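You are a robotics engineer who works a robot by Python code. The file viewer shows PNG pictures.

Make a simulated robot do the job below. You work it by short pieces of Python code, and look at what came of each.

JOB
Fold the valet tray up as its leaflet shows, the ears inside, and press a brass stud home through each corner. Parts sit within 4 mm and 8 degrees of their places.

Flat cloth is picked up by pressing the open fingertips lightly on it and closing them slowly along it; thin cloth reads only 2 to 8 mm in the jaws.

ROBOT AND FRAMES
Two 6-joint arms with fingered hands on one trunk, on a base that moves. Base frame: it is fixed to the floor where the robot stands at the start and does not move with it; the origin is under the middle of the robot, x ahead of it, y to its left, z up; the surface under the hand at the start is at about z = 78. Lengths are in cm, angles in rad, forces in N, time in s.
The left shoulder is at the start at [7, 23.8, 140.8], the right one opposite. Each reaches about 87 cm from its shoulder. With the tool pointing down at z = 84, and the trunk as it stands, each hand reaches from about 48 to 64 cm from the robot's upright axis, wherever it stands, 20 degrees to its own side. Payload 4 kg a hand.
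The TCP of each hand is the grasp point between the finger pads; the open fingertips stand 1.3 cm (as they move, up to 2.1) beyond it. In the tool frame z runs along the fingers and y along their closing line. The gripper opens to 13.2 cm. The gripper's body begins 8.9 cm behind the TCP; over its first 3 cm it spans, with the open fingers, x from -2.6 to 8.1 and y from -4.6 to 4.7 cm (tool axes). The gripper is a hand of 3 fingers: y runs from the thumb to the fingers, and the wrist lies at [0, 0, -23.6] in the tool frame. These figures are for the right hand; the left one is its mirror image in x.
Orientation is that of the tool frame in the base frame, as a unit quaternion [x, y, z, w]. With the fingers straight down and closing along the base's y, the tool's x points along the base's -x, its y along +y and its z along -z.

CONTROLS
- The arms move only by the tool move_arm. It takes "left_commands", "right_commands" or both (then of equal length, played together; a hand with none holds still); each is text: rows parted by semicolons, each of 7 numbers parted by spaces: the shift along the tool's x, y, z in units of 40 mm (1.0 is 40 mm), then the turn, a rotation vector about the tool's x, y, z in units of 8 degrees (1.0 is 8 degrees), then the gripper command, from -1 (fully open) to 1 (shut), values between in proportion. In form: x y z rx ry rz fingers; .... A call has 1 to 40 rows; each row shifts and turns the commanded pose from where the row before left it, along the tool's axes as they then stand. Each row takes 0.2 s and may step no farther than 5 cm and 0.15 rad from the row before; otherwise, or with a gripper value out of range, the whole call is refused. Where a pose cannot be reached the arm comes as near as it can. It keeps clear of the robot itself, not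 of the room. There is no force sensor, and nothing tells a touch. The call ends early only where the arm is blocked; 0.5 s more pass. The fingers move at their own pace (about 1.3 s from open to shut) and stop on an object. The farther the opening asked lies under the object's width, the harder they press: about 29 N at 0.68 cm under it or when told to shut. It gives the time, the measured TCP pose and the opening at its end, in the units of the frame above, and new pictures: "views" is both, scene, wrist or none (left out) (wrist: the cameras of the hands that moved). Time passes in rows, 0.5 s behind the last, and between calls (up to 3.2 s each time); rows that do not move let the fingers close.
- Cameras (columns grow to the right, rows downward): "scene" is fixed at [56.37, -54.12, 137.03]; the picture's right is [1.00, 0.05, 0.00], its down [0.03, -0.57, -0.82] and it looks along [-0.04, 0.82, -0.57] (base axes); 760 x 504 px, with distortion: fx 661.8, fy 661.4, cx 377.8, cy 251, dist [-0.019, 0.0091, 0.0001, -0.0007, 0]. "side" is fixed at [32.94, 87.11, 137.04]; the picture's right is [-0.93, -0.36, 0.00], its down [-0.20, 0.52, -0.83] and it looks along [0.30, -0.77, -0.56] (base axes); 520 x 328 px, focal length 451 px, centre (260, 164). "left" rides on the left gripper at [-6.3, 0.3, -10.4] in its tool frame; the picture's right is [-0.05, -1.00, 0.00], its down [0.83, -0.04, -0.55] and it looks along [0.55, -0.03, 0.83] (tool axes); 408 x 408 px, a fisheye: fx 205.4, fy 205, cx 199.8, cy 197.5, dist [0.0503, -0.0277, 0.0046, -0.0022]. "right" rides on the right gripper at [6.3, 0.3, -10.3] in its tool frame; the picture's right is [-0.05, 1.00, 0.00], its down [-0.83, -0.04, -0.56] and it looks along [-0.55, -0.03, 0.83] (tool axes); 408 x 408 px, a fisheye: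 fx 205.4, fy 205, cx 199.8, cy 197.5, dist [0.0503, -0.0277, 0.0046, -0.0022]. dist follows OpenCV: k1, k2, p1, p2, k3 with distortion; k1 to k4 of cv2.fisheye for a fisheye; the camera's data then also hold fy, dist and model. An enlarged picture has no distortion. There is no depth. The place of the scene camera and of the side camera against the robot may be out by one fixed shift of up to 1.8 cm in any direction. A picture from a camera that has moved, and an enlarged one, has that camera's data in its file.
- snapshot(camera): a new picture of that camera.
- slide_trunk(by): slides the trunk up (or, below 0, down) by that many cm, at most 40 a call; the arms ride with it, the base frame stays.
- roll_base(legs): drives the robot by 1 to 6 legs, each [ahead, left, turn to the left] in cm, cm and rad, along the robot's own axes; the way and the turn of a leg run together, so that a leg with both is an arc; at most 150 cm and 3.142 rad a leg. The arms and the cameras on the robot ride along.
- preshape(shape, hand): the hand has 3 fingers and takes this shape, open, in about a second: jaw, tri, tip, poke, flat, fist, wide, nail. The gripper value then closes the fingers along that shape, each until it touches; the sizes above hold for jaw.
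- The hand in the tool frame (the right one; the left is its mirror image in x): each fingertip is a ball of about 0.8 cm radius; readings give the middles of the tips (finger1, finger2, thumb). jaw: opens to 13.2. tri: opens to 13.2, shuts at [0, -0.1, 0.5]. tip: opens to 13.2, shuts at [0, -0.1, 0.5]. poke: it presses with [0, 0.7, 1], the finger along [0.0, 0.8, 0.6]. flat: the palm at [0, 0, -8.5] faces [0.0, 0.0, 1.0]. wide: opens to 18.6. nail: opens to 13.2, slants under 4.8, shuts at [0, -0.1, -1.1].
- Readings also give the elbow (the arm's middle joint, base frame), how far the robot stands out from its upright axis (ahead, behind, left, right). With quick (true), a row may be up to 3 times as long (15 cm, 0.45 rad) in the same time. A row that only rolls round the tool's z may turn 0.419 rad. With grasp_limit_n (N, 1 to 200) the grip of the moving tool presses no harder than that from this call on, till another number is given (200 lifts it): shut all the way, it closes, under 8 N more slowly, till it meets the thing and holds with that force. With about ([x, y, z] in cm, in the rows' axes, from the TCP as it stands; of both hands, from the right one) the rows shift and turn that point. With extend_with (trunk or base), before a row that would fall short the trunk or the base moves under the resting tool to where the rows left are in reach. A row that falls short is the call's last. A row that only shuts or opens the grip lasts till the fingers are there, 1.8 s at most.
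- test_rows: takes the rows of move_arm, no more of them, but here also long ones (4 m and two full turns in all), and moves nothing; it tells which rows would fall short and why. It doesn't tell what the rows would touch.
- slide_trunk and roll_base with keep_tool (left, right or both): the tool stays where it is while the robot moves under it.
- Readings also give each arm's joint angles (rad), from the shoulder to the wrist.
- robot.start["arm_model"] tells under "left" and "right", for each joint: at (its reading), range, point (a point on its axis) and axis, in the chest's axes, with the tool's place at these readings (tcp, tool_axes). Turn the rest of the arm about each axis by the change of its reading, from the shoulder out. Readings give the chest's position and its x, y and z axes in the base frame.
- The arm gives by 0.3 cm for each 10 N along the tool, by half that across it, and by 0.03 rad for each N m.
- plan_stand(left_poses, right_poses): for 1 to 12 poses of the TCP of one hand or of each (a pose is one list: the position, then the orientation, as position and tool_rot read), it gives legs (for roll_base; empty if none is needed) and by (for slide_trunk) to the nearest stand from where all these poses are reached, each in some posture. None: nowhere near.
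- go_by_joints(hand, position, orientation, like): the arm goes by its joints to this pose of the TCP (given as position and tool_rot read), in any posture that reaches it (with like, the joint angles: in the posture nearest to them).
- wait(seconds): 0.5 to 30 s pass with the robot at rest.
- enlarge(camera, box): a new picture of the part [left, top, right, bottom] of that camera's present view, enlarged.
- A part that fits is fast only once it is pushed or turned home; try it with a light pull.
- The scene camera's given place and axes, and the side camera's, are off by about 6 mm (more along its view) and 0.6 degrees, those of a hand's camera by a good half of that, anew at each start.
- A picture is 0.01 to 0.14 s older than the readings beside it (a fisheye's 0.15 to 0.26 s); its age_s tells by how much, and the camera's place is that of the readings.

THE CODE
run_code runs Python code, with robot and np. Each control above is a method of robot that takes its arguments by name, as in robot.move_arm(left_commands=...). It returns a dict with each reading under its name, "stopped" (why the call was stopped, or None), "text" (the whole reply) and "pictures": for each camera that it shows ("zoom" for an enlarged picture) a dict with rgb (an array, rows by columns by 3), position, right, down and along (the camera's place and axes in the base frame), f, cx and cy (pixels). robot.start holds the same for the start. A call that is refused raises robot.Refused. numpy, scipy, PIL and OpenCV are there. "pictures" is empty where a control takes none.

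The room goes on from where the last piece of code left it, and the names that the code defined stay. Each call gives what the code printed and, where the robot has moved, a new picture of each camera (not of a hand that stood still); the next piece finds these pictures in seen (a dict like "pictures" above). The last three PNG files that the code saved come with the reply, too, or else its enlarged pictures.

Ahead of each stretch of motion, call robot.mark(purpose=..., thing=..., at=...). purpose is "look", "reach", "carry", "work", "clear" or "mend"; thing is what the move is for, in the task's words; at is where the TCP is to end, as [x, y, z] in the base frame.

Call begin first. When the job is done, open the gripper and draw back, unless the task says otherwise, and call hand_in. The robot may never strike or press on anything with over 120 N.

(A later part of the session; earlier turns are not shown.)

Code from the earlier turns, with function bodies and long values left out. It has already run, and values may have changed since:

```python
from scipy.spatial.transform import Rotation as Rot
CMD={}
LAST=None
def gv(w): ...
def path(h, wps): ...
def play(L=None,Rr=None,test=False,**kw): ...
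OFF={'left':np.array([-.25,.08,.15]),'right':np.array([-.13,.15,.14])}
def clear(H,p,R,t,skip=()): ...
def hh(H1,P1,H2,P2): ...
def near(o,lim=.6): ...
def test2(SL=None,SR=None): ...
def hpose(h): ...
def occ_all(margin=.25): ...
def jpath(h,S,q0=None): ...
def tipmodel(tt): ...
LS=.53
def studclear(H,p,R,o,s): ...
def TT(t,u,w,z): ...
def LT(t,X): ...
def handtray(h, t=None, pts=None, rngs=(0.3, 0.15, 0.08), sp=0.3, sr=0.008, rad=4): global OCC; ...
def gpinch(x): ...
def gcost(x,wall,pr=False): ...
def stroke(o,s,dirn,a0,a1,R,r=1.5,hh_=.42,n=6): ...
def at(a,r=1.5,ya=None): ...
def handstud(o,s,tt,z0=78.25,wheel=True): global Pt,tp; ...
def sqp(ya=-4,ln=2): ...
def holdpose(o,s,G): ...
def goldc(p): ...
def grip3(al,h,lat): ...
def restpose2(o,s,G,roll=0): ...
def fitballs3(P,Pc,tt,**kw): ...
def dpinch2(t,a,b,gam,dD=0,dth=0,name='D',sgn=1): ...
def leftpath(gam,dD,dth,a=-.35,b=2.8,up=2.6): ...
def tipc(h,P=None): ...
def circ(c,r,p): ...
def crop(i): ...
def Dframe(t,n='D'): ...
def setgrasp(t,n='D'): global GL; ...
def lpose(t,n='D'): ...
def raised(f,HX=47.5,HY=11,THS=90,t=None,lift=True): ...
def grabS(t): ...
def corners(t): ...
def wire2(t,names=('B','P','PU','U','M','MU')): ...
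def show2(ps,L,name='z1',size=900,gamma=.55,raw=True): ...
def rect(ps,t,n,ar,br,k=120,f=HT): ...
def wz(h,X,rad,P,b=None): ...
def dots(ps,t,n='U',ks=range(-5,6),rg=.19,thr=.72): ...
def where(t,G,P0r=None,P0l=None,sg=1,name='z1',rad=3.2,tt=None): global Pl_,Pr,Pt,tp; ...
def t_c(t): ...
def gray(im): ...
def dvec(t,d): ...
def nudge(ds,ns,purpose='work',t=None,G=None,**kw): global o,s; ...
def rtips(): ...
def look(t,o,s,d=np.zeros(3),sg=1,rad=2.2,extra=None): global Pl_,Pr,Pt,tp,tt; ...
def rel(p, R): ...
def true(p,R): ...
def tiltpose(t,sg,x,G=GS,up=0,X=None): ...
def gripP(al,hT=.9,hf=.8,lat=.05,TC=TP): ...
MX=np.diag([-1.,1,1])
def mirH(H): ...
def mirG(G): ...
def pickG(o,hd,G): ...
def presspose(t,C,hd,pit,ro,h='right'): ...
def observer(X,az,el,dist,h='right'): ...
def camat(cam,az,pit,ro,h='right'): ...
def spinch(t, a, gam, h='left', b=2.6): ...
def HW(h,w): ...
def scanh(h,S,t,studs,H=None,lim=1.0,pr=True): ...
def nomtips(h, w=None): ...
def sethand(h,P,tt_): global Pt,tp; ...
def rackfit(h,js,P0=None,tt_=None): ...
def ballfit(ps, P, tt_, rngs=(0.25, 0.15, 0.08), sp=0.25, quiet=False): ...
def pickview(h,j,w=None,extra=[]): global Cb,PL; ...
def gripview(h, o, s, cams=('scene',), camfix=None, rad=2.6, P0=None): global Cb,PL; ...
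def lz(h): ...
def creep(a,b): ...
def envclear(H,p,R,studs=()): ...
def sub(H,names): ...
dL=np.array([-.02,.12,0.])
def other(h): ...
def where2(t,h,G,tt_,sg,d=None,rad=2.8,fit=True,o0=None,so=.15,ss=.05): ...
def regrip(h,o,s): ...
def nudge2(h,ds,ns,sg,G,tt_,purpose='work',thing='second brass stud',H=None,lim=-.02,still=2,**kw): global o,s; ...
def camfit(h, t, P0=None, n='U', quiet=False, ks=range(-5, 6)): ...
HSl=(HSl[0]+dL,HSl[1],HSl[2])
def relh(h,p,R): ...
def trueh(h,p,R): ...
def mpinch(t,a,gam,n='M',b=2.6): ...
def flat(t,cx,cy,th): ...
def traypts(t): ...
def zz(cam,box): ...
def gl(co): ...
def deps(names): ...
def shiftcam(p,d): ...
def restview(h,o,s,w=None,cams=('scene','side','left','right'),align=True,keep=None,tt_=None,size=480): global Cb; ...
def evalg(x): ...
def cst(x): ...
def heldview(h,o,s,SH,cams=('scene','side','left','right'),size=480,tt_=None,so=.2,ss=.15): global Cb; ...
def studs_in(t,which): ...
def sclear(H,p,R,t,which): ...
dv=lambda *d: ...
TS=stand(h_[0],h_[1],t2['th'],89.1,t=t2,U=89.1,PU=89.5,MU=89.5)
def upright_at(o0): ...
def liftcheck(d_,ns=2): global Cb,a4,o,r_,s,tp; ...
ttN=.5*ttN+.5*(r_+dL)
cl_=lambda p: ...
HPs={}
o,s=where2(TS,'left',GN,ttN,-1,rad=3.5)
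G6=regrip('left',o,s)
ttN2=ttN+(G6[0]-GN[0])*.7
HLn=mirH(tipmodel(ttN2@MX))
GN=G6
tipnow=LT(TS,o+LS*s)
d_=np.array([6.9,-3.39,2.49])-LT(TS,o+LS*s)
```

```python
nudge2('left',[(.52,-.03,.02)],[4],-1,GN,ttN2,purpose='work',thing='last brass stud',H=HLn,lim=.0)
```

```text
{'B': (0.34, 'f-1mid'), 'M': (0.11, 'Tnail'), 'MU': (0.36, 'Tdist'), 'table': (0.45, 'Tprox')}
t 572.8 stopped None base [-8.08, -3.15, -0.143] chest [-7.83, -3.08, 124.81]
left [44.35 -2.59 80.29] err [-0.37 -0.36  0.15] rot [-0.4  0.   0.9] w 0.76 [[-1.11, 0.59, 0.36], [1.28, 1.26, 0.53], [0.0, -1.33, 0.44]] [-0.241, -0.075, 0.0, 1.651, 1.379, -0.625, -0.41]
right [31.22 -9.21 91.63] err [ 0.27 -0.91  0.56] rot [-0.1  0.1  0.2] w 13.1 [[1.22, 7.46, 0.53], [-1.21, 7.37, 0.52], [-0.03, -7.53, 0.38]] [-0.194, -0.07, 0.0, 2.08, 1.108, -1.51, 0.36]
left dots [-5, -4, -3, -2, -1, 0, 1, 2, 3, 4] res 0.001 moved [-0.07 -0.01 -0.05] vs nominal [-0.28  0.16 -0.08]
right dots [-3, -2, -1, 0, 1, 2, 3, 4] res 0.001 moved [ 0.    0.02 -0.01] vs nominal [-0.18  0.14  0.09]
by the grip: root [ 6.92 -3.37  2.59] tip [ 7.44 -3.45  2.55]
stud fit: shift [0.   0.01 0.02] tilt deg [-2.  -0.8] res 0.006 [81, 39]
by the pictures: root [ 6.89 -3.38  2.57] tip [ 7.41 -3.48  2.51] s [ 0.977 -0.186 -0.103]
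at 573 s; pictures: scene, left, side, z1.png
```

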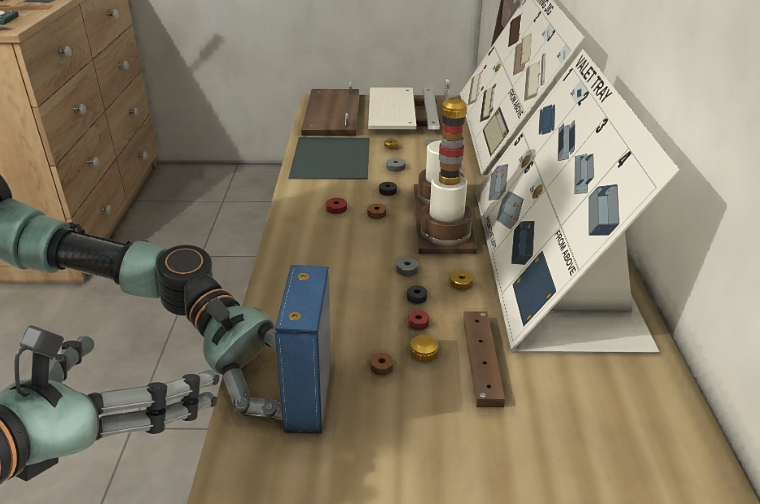

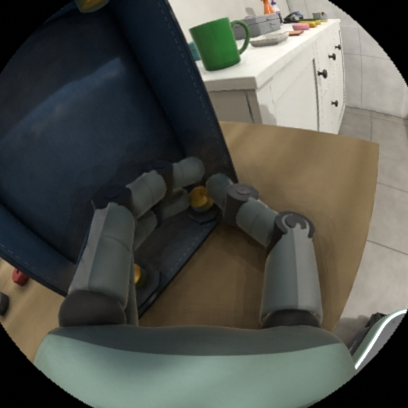

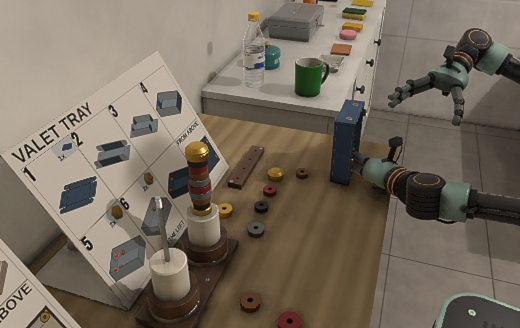

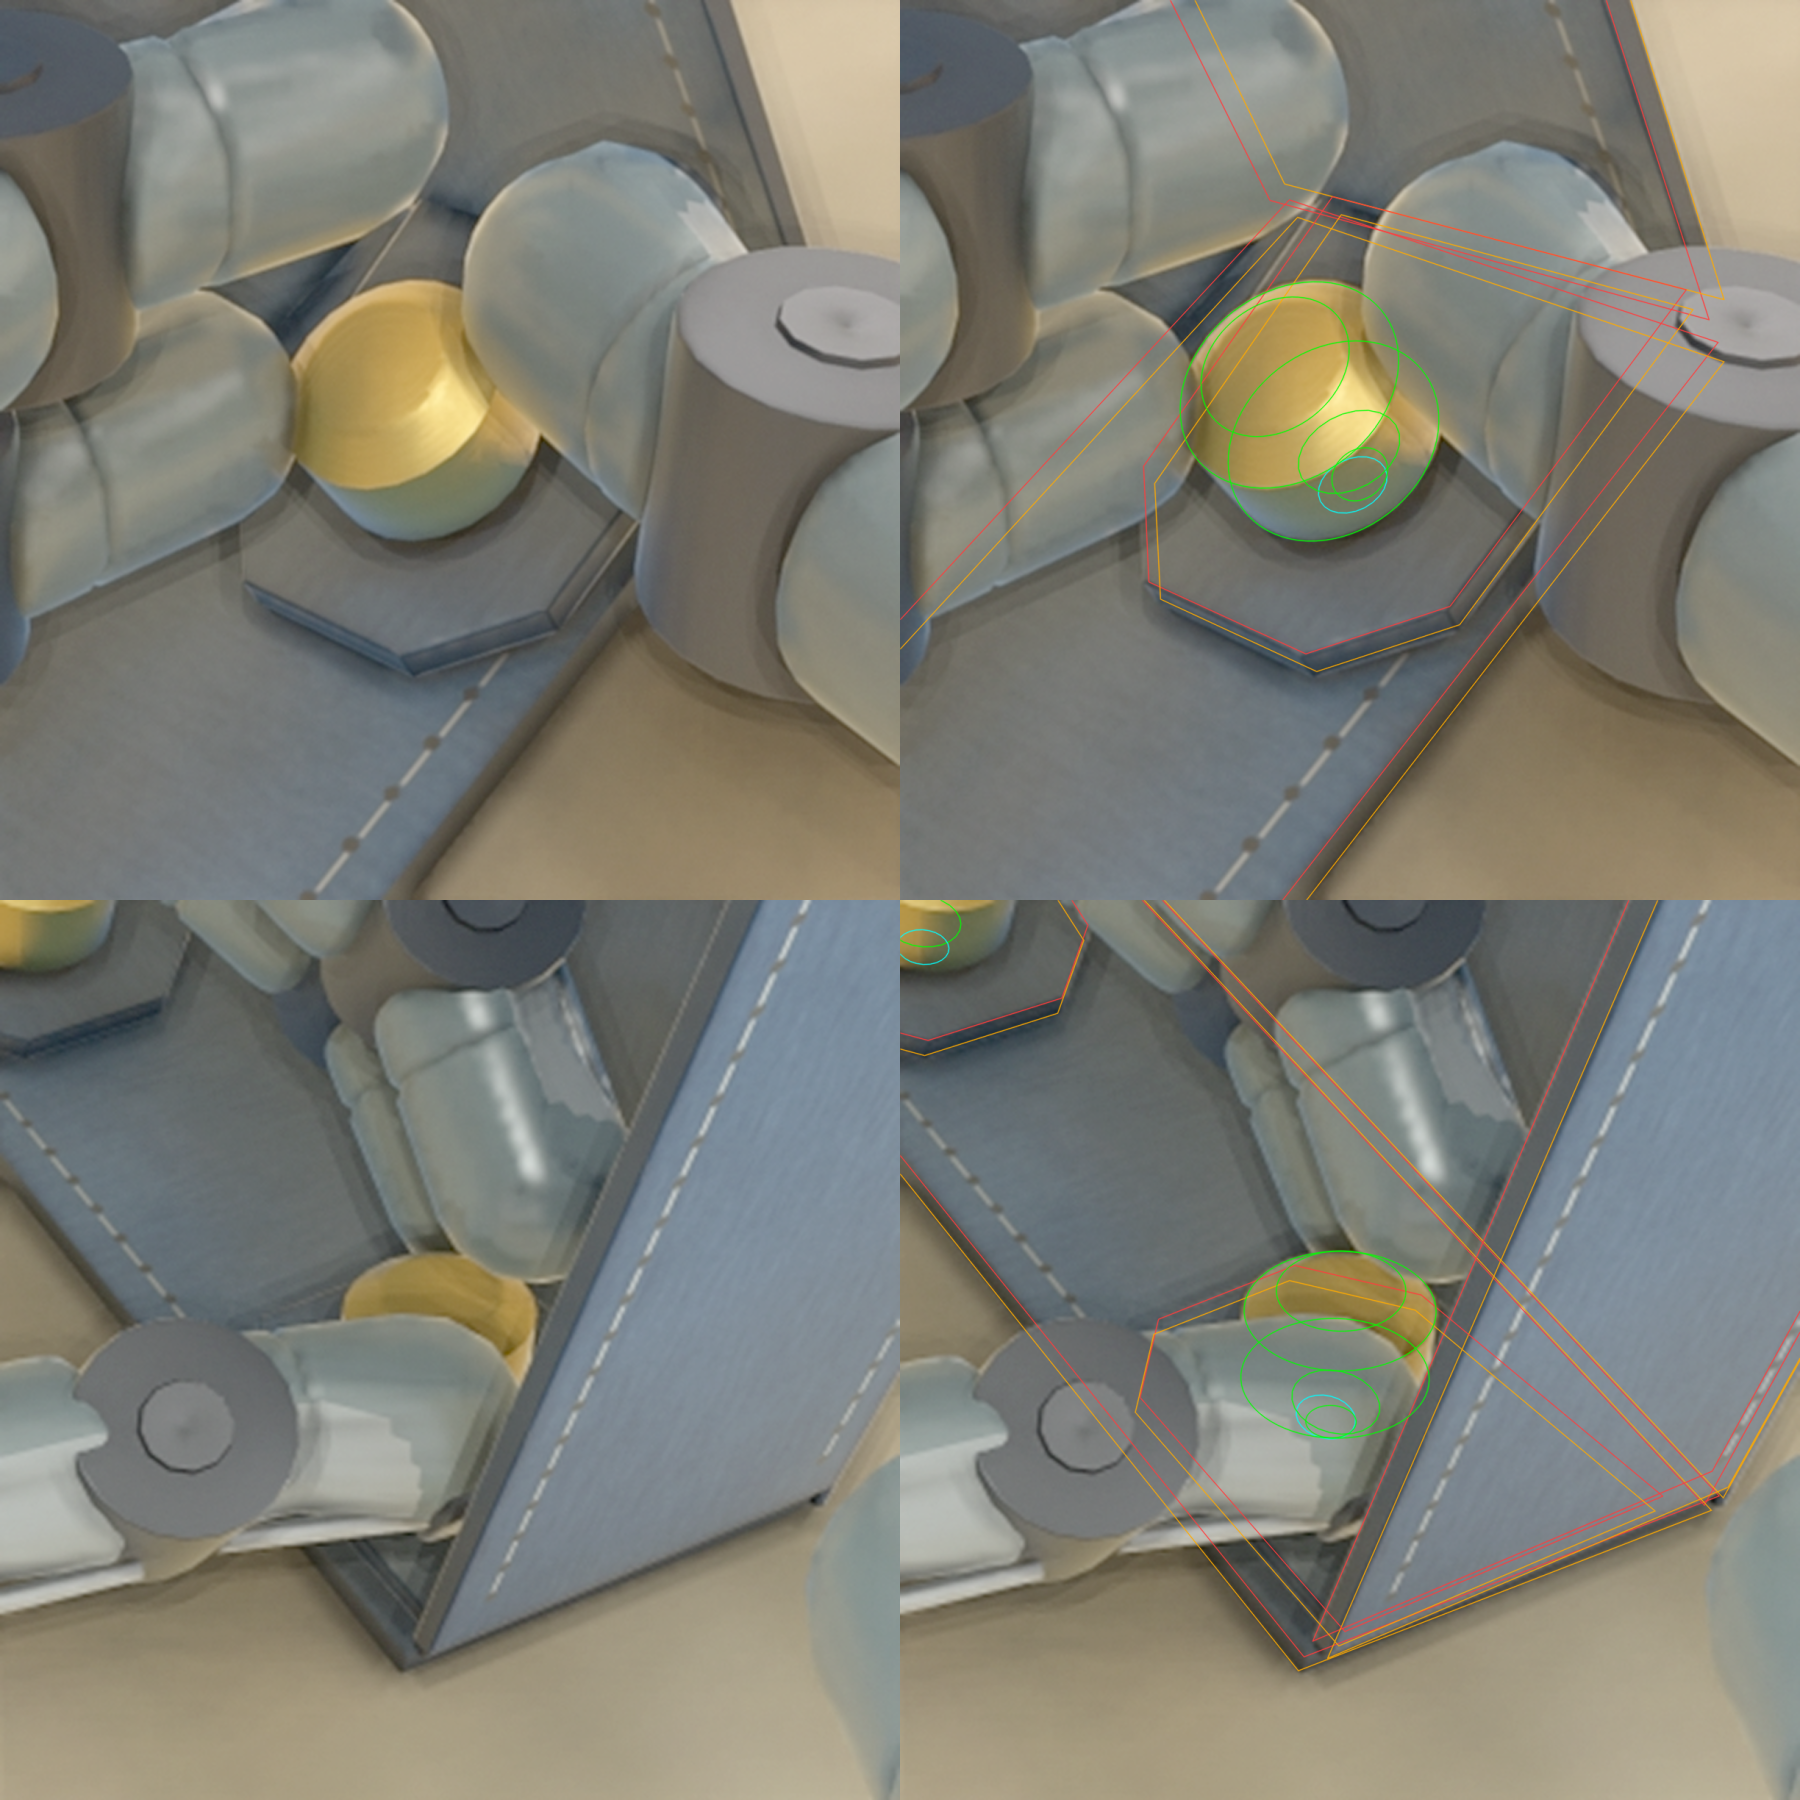

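```python
G7=regrip('left',o,s)
nudge2('left',[(.06,-.06,-.14)],[2],-1,G7,ttN2,purpose='work',thing='last brass stud',H=HLn,lim=-.03)
```

```text
{'B': (0.27, 'f-1mid'), 'M': (0.03, 'Tnail'), 'MU': (0.25, 'Tdist'), 'U': (0.57, 'Tdist'), 'table': (0.34, 'Tprox')}
t 573.7 stopped None base [-8.08, -3.15, -0.143] chest [-7.83, -3.08, 124.81]
left [44.42 -2.68 80.3 ] err [-0.45 -0.39  0.22] rot [-0.4  0.   0.8] w 0.76 [[-1.11, 0.59, 0.36], [1.28, 1.26, 0.53], [0.0, -1.33, 0.44]] [-0.237, -0.075, 0.0, 1.648, 1.377, -0.625, -0.408]
right [31.22 -9.21 91.63] err [ 0.27 -0.91  0.56] rot [-0.1  0.1  0.2] w 13.1 [[1.22, 7.46, 0.53], [-1.21, 7.37, 0.52], [-0.03, -7.53, 0.38]] [-0.194, -0.07, 0.0, 2.08, 1.108, -1.51, 0.36]
left dots [-5, -4, -3, -2, -1, 0, 1, 2, 3, 4] res 0.001 moved [0.01 0.   0.06] vs nominal [-0.27  0.16 -0.02]
right dots [-3, -2, -1, 0, 1, 2, 3, 4] res 0.001 moved [-0.01 -0.01  0.01] vs nominal [-0.18  0.12  0.11]
by the grip: root [ 6.89 -3.44  2.42] tip [ 7.41 -3.54  2.36]
stud fit: shift [-0.02  0.02  0.01] tilt deg [ 1.7 -0.2] res 0.004 [83, 36]
by the pictures: root [ 6.89 -3.42  2.46] tip [ 7.41 -3.51  2.42] s [ 0.981 -0.176 -0.075]
at 574 s; pictures: scene, side, z1.png
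```

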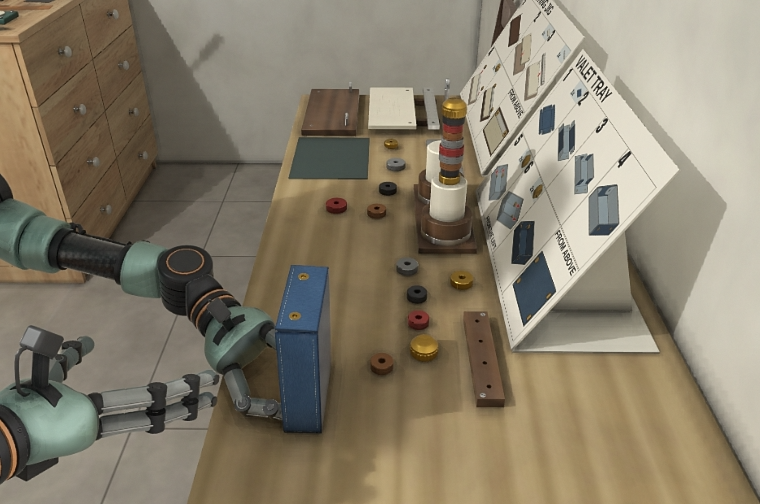

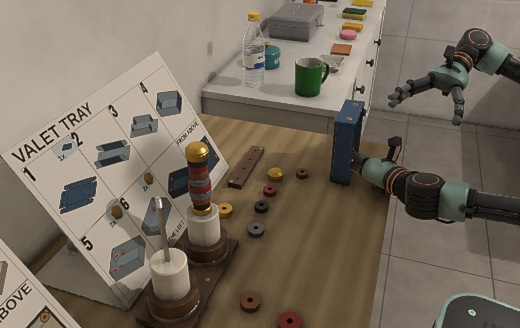

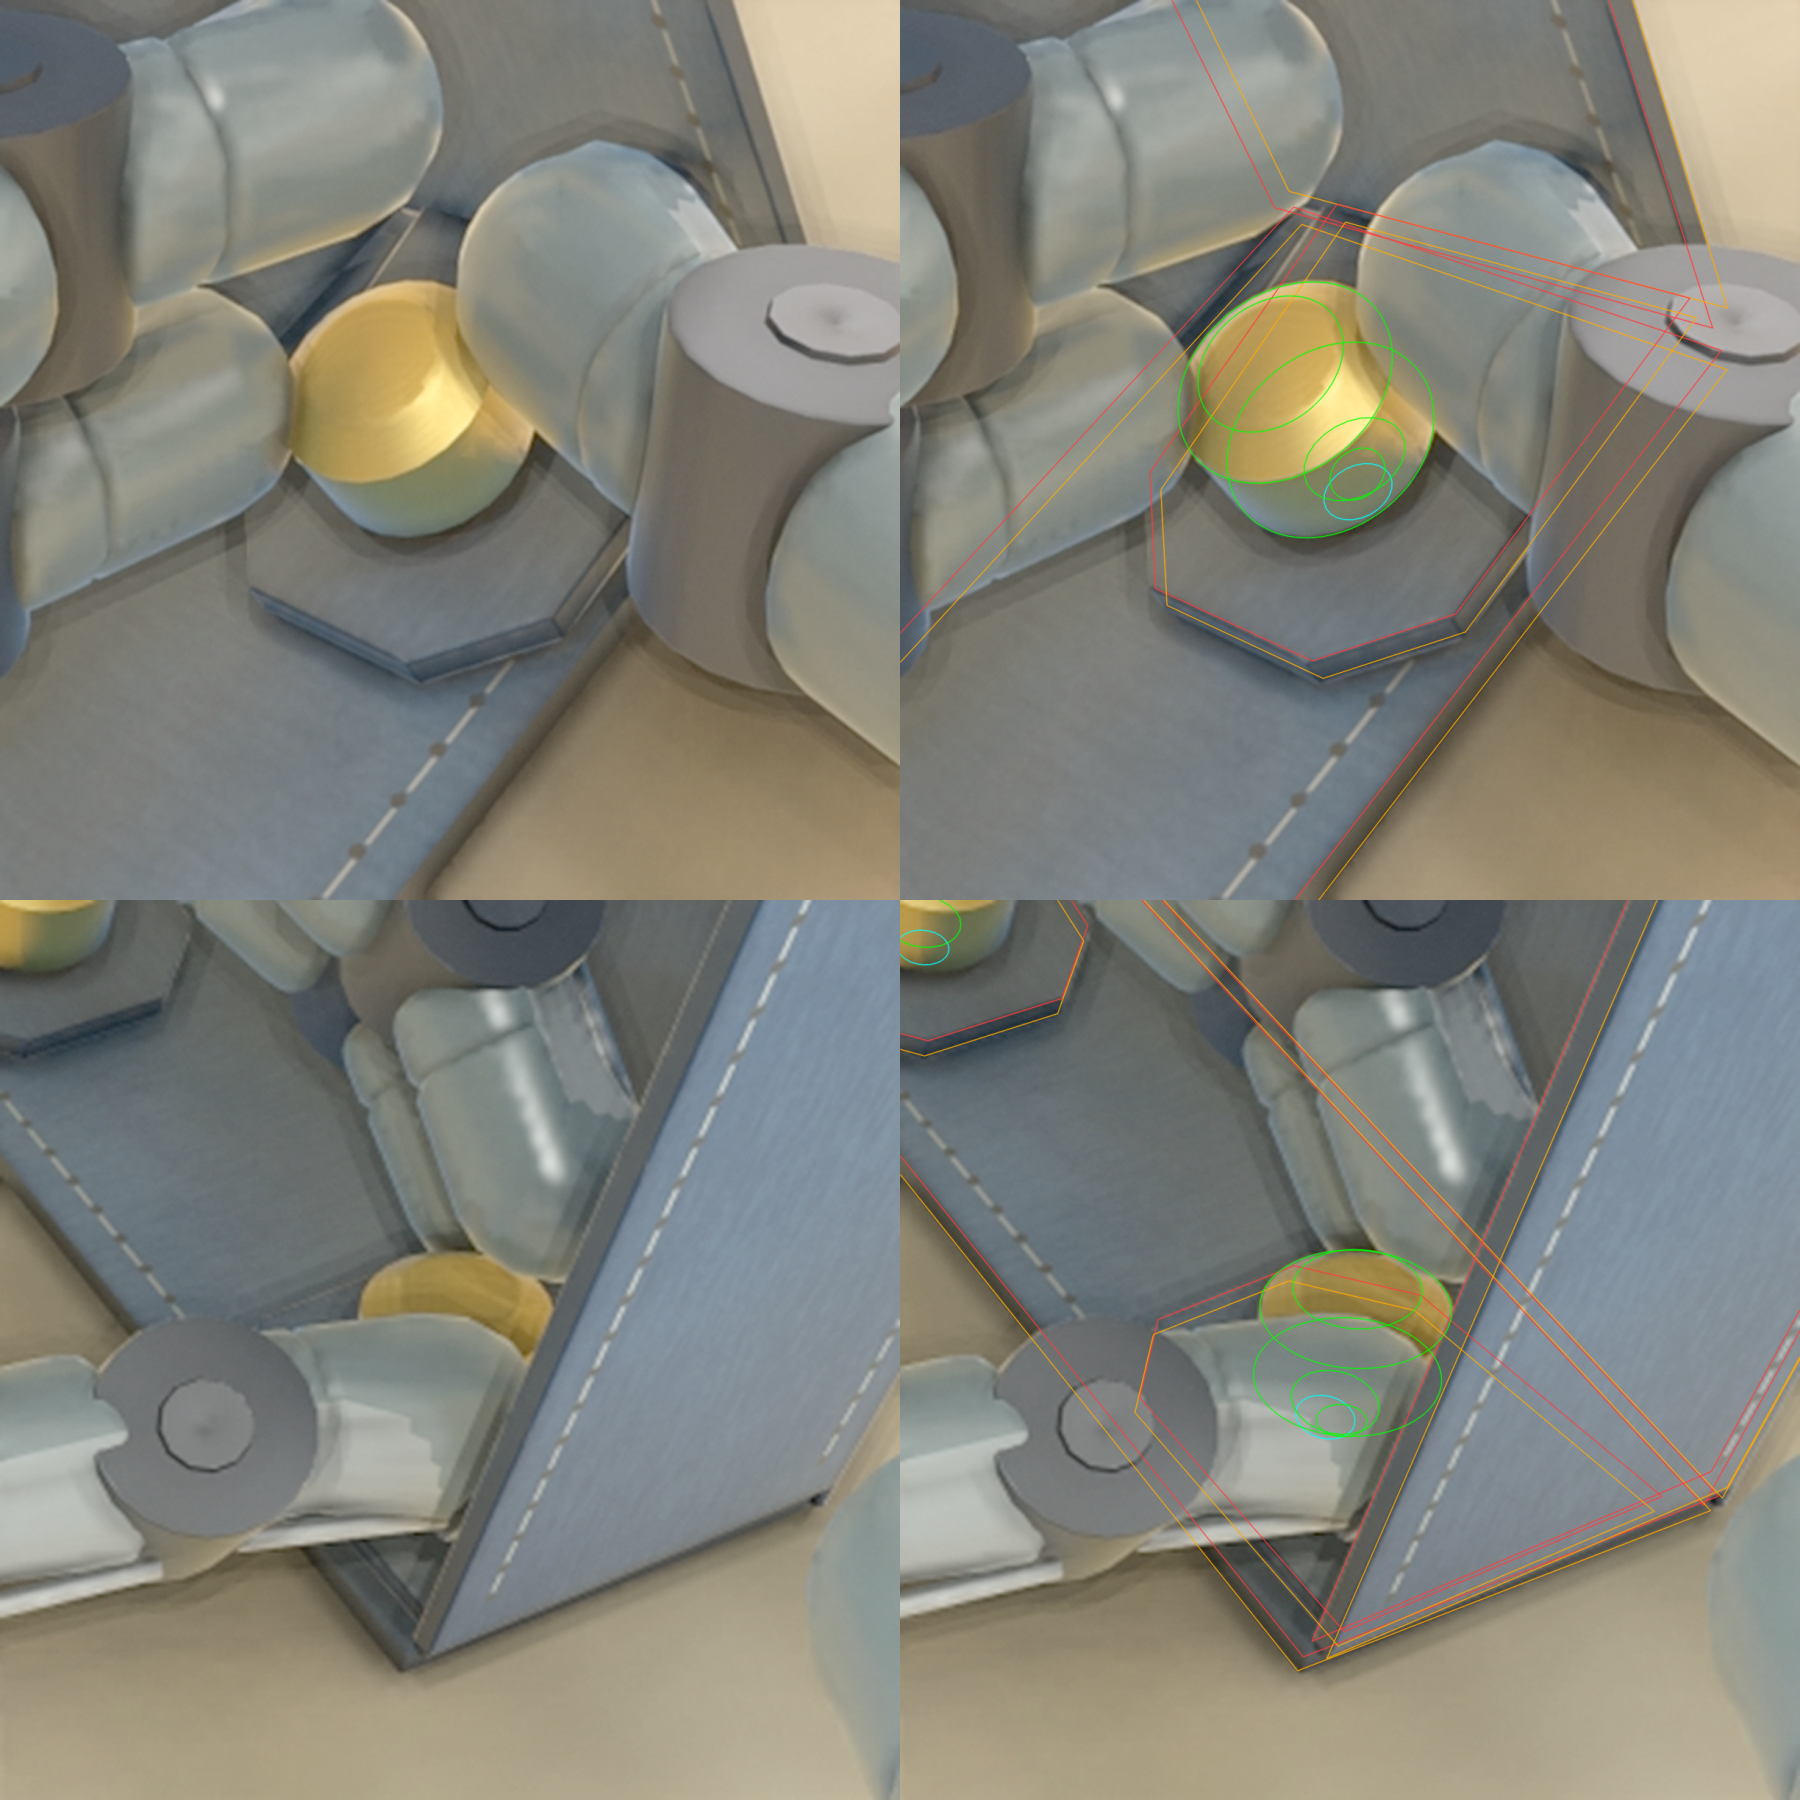

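```python
G7=regrip('left',o,s)
nudge2('left',[(.03,.05,.06),(.11,0,0)],[1,2],-1,G7,ttN2,purpose='work',thing='last brass stud',H=HLn,lim=-.03)
```

```text
{'B': (0.31, 'f-1mid'), 'M': (0.08, 'Tnail'), 'MU': (0.18, 'Tdist'), 'U': (0.5, 'Tdist'), 'table': (0.27, 'Tprox')}
t 574.8 stopped None base [-8.08, -3.15, -0.143] chest [-7.84, -3.09, 124.81]
left [44.47 -2.6  80.14] err [-0.33 -0.36  0.2 ] rot [-0.4  0.1  0.9] w 0.75 [[-1.11, 0.59, 0.36], [1.29, 1.41, 0.51], [0.0, -1.33, 0.44]] [-0.236, -0.075, 0.0, 1.641, 1.388, -0.623, -0.421]
right [31.11 -9.3  91.55] err [ 0.16 -1.    0.48] rot [-0.1  0.1  0.2] w 13.1 [[1.22, 7.46, 0.53], [-1.21, 7.37, 0.52], [-0.03, -7.53, 0.38]] [-0.194, -0.07, 0.0, 2.079, 1.108, -1.51, 0.36]
left dots [-5, -4, -3, -2, -1, 0, 1, 2, 3, 4] res 0.001 moved [ 0.05 -0.05 -0.06] vs nominal [-0.22  0.11 -0.08]
right dots [-3, -2, -1, 0, 1, 2, 3, 4] res 0.001 moved [ 0.02  0.02 -0.03] vs nominal [-0.16  0.14  0.08]
by the grip: root [ 7.08 -3.42  2.47] tip [ 7.6  -3.52  2.43]
stud fit: shift [ 0.   -0.01  0.05] tilt deg [4.1 1.8] res 0.006 [79, 41]
by the pictures: root [ 7.04 -3.38  2.51] tip [ 7.57 -3.44  2.49] s [ 0.993 -0.116 -0.026]
at 575 s; pictures: scene, side, z1.png
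```

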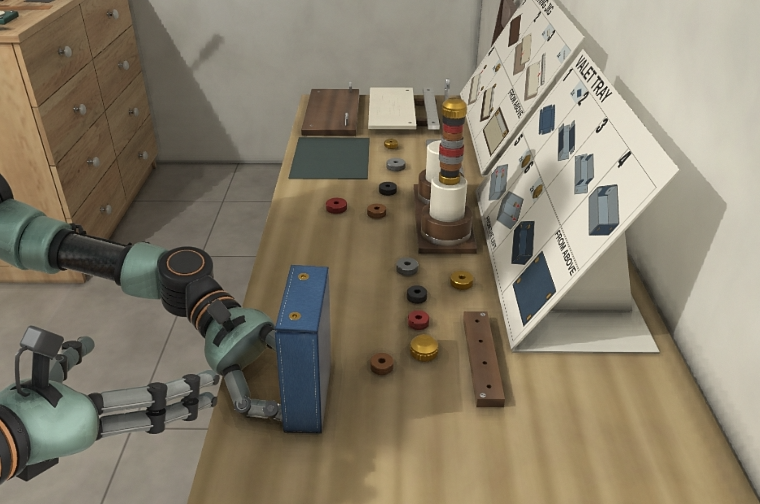

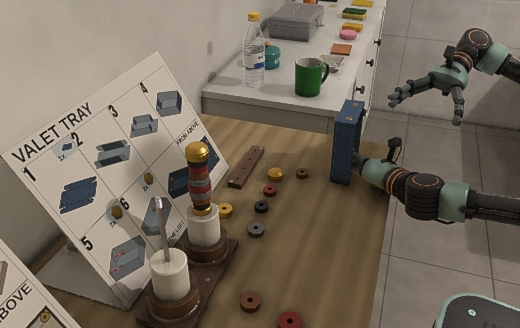

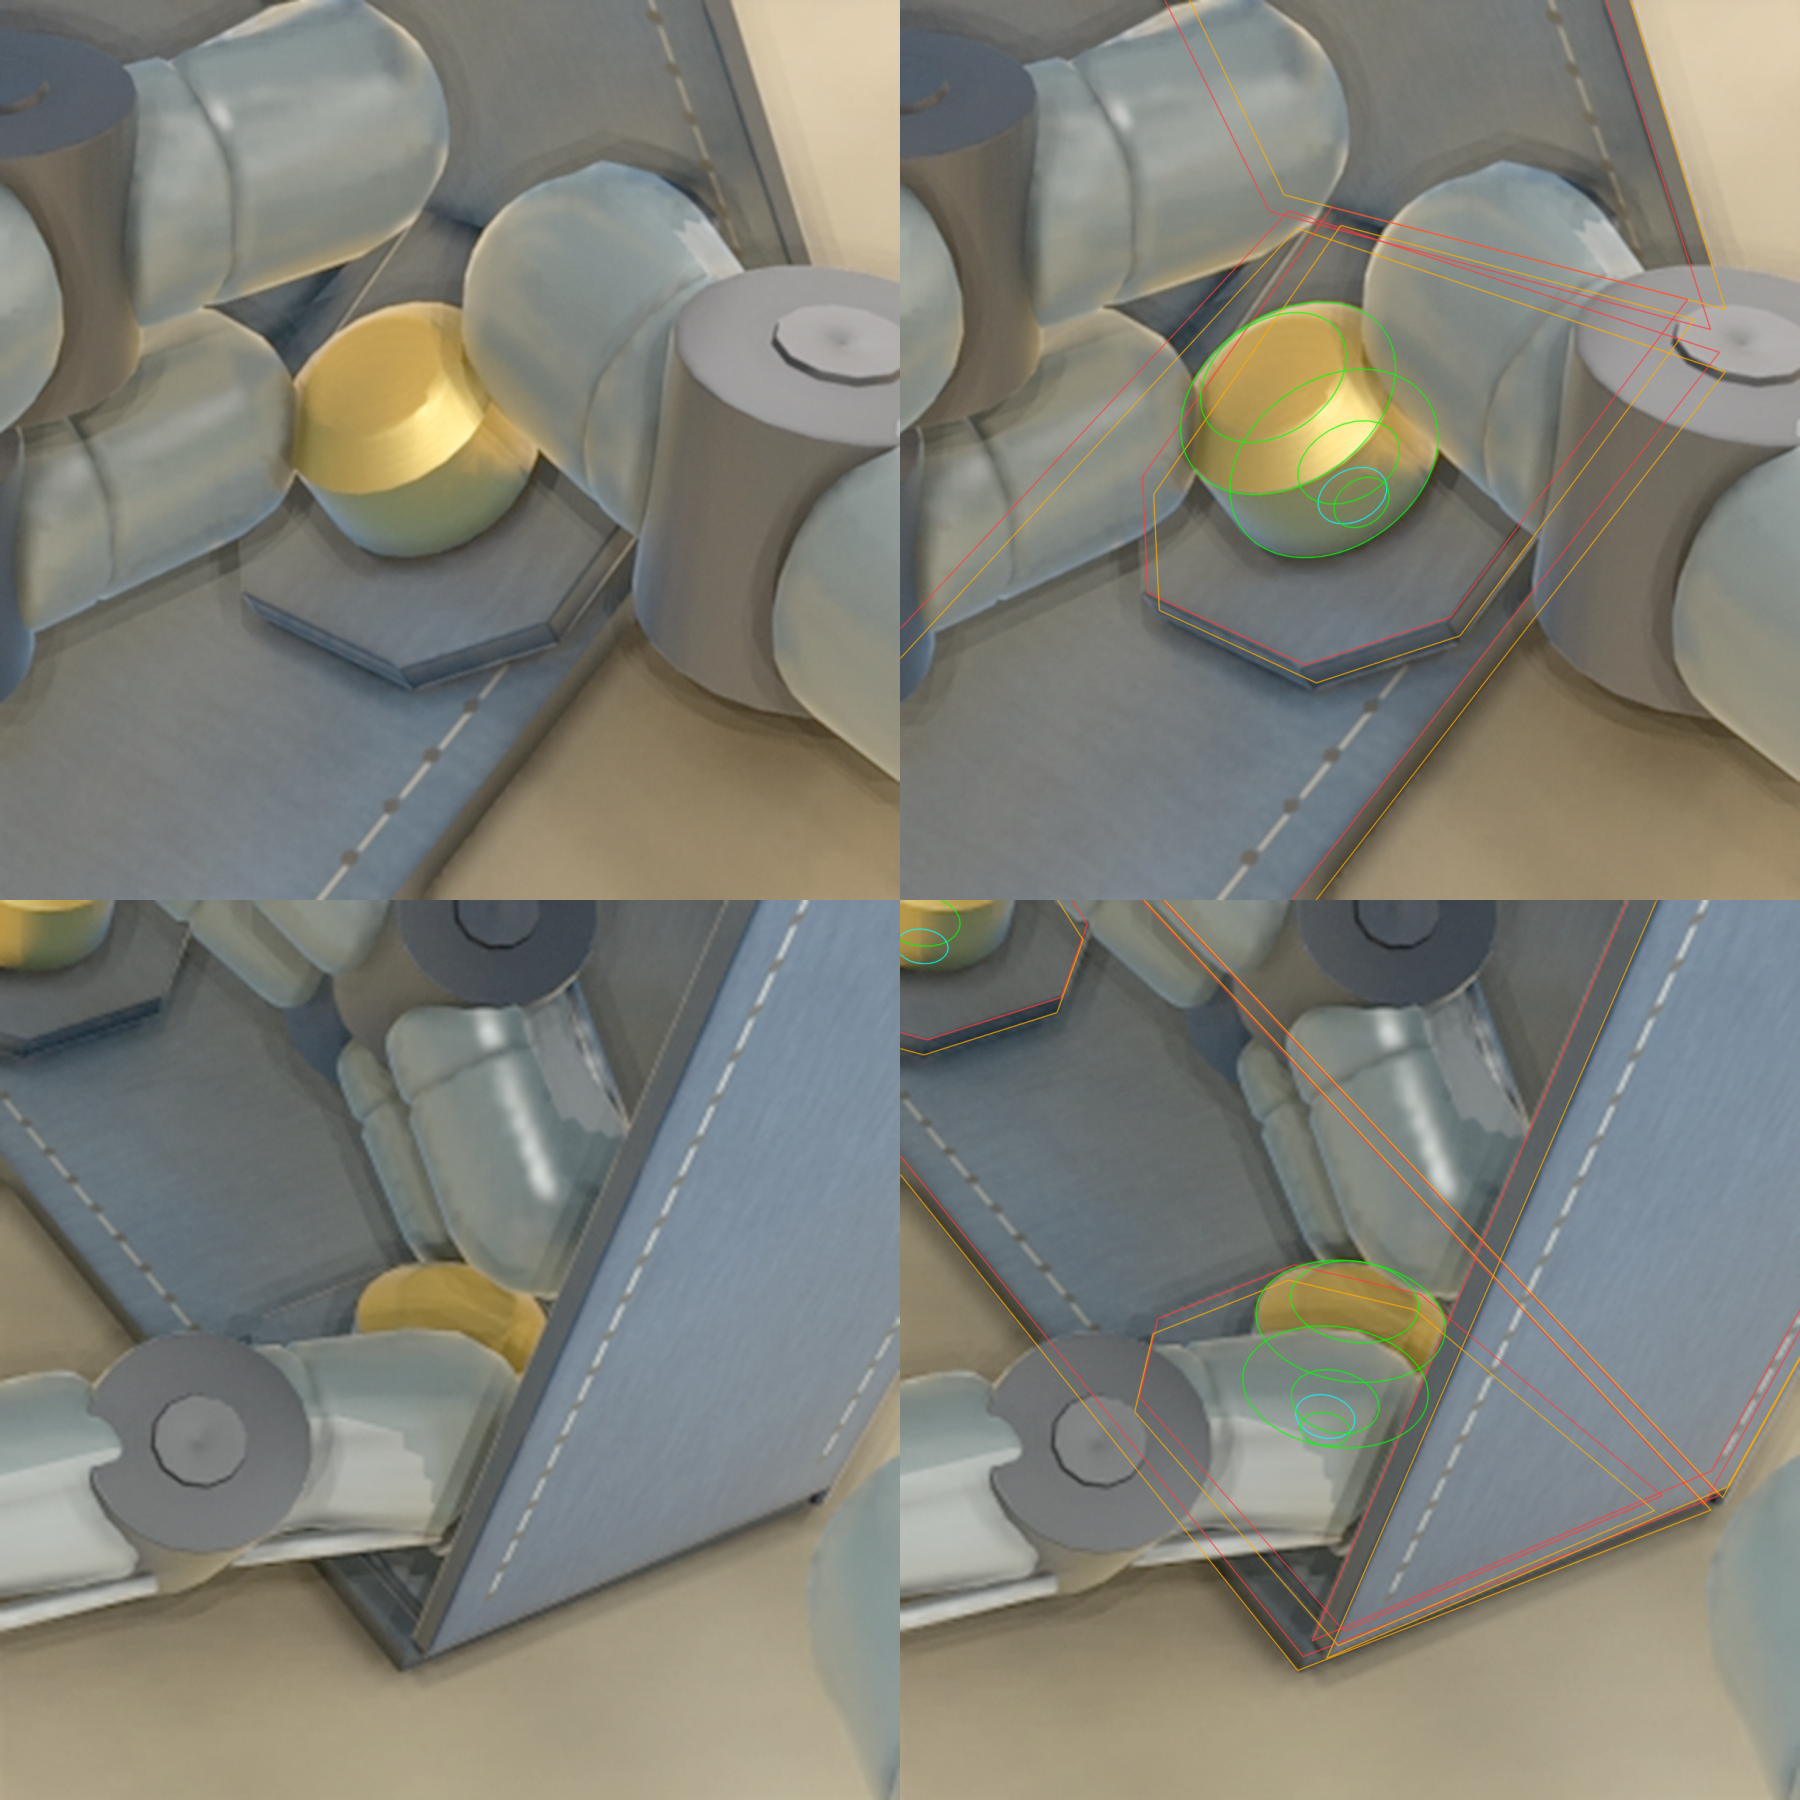

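```python
import time
p0,R0=CMD['left']
S1=[(p0+dv(0,.05,0),R0,gv(.2)),(p0+dv(-.03,.1,0),R0,gv(.8)),(p0+dv(-.15,.22,0),R0,gv(1.45))]+3*[(p0+dv(-.35,.24,0),R0,gv(1.45))]
Ho=HW('left',1.45);Ho=(Ho[0]+dL,Ho[1],Ho[2])
print(near(clear(Ho,*trueh('left',*S1[-1][:2]),TS),.6))
if test2(S1):
    robot.mark(purpose='clear',thing='last brass stud',at=[float(v) for v in (S1[-1][0]+OFF['left']).round(1)])
    r=play(S1,None)
    o,s=where2(TS,'left',None,np.array(LAST['left_fingertips'])+dL,-1,dv(-.35,.24,0),o0=(TT(TS,7.12,-3.42,2.5),dv(1,0,0)),so=.3,ss=.2)
```

```text
{'B': (0.18, 'f-1mid'), 'P': (0.41, 'f-1prox'), 'M': (0.13, 'Tnail'), 'MU': (0.44, 'Tball'), 'table': (0.58, 'Tprox')}
t 576.3 stopped None base [-8.08, -3.15, -0.143] chest [-7.83, -3.08, 124.81]
left [44.38 -2.31 80.56] err [-0.42 -0.31  0.27] rot [-0.4  0.1  0.9] w 1.41 [[-1.19, 1.38, 0.47], [1.23, 1.46, 0.43], [-0.03, -1.59, 0.43]] [-0.241, -0.068, 0.0, 1.656, 1.377, -0.627, -0.4]
right [31.11 -9.29 91.55] err [ 0.16 -0.99  0.48] rot [-0.1  0.   0.1] w 13.1 [[1.22, 7.46, 0.53], [-1.21, 7.37, 0.52], [-0.03, -7.53, 0.38]] [-0.194, -0.07, 0.0, 2.079, 1.108, -1.51, 0.36]
left dots [-5, -4, -3, -2, -1, 0, 1, 2, 3, 4] res 0.001 moved [-0.09 -0.    0.  ] vs nominal [-0.31  0.11 -0.08]
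right dots [-3, -2, -1, 0, 1, 2, 3, 4] res 0.001 moved [-0.03 -0.05 -0.  ] vs nominal [-0.19  0.09  0.07]
stud fit: shift [-0.02  0.07  0.02] tilt deg [-1.4 -1.8] res 0.004 [100, 42]
by the pictures: root [ 7.1  -3.38  2.51] tip [ 7.63 -3.4   2.5 ] s [ 0.999 -0.038 -0.011]
at 576 s; pictures: scene, left, side, z1.png
```

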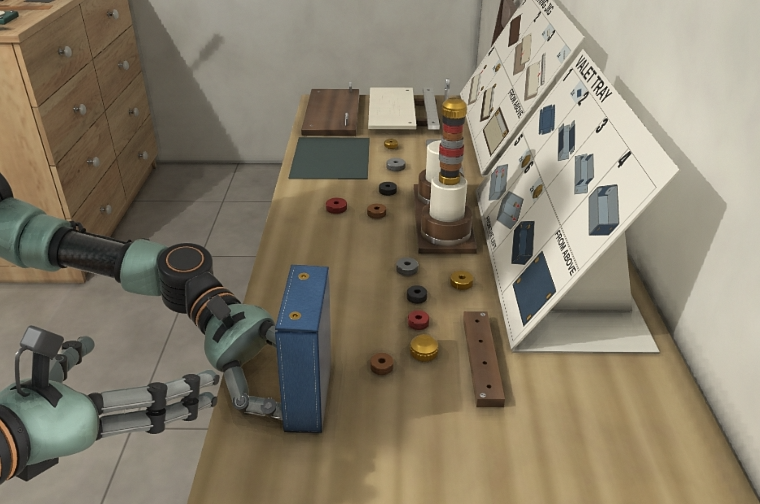

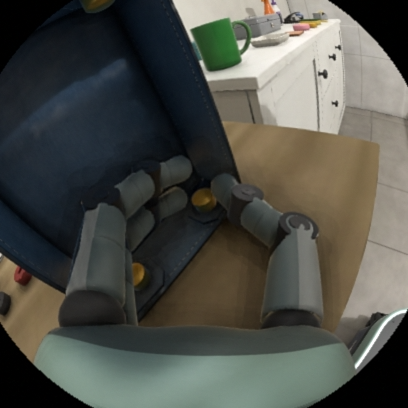

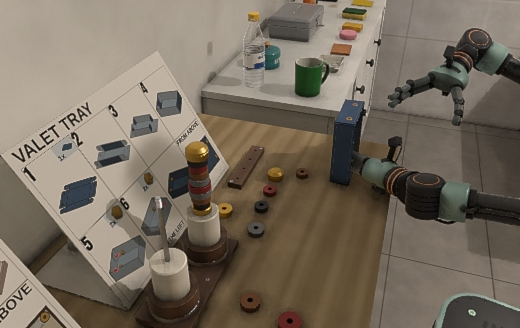

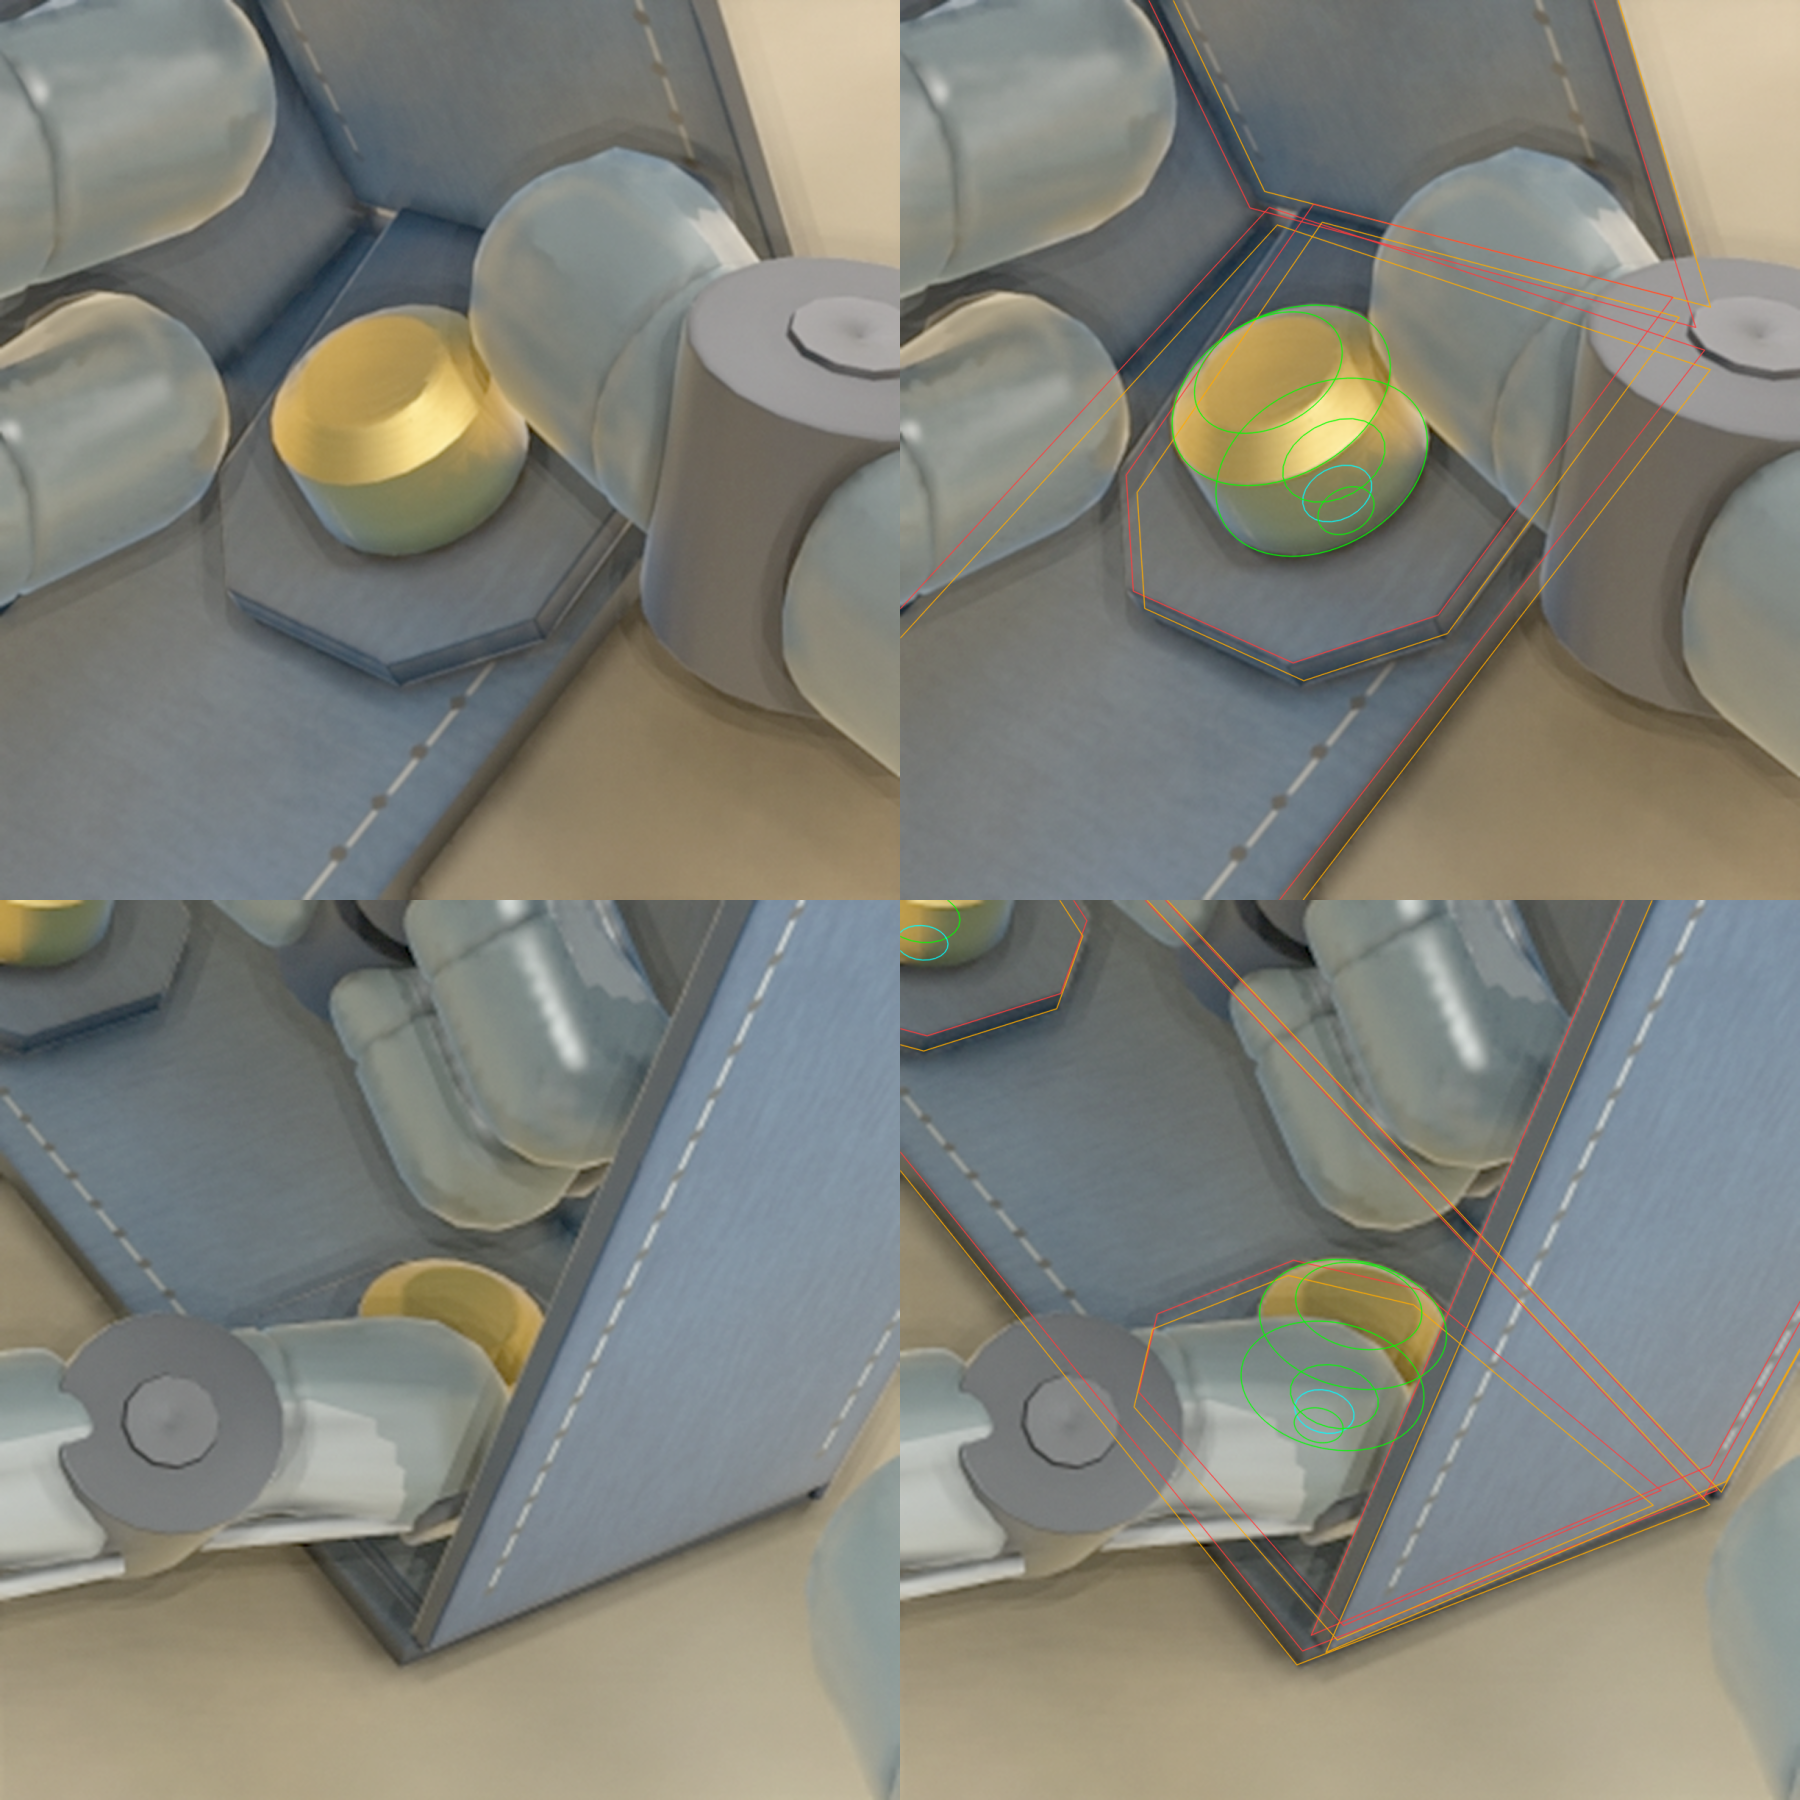

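```python
oS,sS=o.copy(),s.copy()
pp,Rp=presspose(TS,TT(TS,6.12-.76-.35,-3.42,2.5),-44,18,9,'left');pp=pp-Rp@dL
pc,Rc=relh('left',pp,Rp);p0_,R0_=CMD['left'];up=dv(-1,0,0)
print('rot change',np.degrees(Rot.from_matrix(Rc@R0_.T).magnitude()),pc-p0_)
SL=path('left',[(2,p0_+1.05*up+dv(0,.1,0),None,gv(1.45)),(2,p0_+1.4*up+dv(0,.15,0),None,1),(1,p0_+1.45*up+dv(0,.15,0)+(pc-p0_)*[.1,.1,0],None,1),(3,pc+.15*up,Rc,1),(1,pc,Rc,1),(5,pc-.95*up,Rc,1),(2,None,None,None)])
w=9
for i,(p,R,g) in enumerate(SL[:10]):
    P_=trueh('left',p,R);H=HSl if g>.99 else HW('left',(1-g)*6.6);H=H if g>.99 else (H[0]+dL,H[1],H[2]);c=clear(H,*P_,TS);sc=studclear(H,*P_,oS,sS);print(round(g,2),near(c,.5),sc,hh(H,P_,HW('right',13.2),hpose('right')));w=min(w,sc[0]+(i>8),*[v[0] for v in c.values()])
P_=trueh('left',*SL[-1][:2]);print(near(clear(HSl,P_[0]+.55*up,P_[1],TS),.7));mm=[m_ for m_,q_ in jpath('left',SL)];print(mm,w, test2(SL))
```

```text
rot change 15.913304076971368 [ 0.51438392 -0.64664002  1.30037599]
0.78 {'B': (0.25, 'f-1mid'), 'P': (0.42, 'f-1prox'), 'M': (0.16, 'Tnail')} (0.61, 'Tball') (11.79, 'cam', 'Tball')
0.78 {'B': (0.25, 'f-1mid'), 'P': (0.38, 'f-1prox'), 'M': (0.2, 'Tnail')} (0.91, 'Tball') (11.77, 'Tmid', 'f-1ball')
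0.89 {'B': (0.45, 'f-1mid'), 'P': (0.44, 'f-1prox'), 'M': (0.47, 'Tnail')} (1.02, 'Tball') (11.72, 'Tmid', 'f-1ball')
1.0 {} (0.55, 'f-1ball') (11.77, 'f+1ball', 'f-1ball')
1.0 {} (0.59, 'f-1ball') (11.72, 'f+1ball', 'f-1ball')
1.0 {} (0.53, 'f-1ball') (11.41, 'Tprox', 'f-1ball')
1.0 {} (0.49, 'f-1ball') (10.79, 'Tprox', 'f-1ball')
1.0 {} (0.46, 'f-1ball') (10.31, 'Tprox', 'f-1ball')
1.0 {} (0.31, 'f-1ball') (10.4, 'Tprox', 'f-1ball')
1.0 {} (0.11, 'f-1ball') (10.53, 'Tprox', 'f-1ball')
{'M': (0.52, 'f+1ball')}
[0.13, 0.13, 0.13, 0.13, 0.13, 0.11, 0.09, 0.08, 0.08, 0.08, 0.08, 0.08, 0.08, 0.08, 0.08, 0.08] 0.16 True
at 576 s; pictures: scene, side
```

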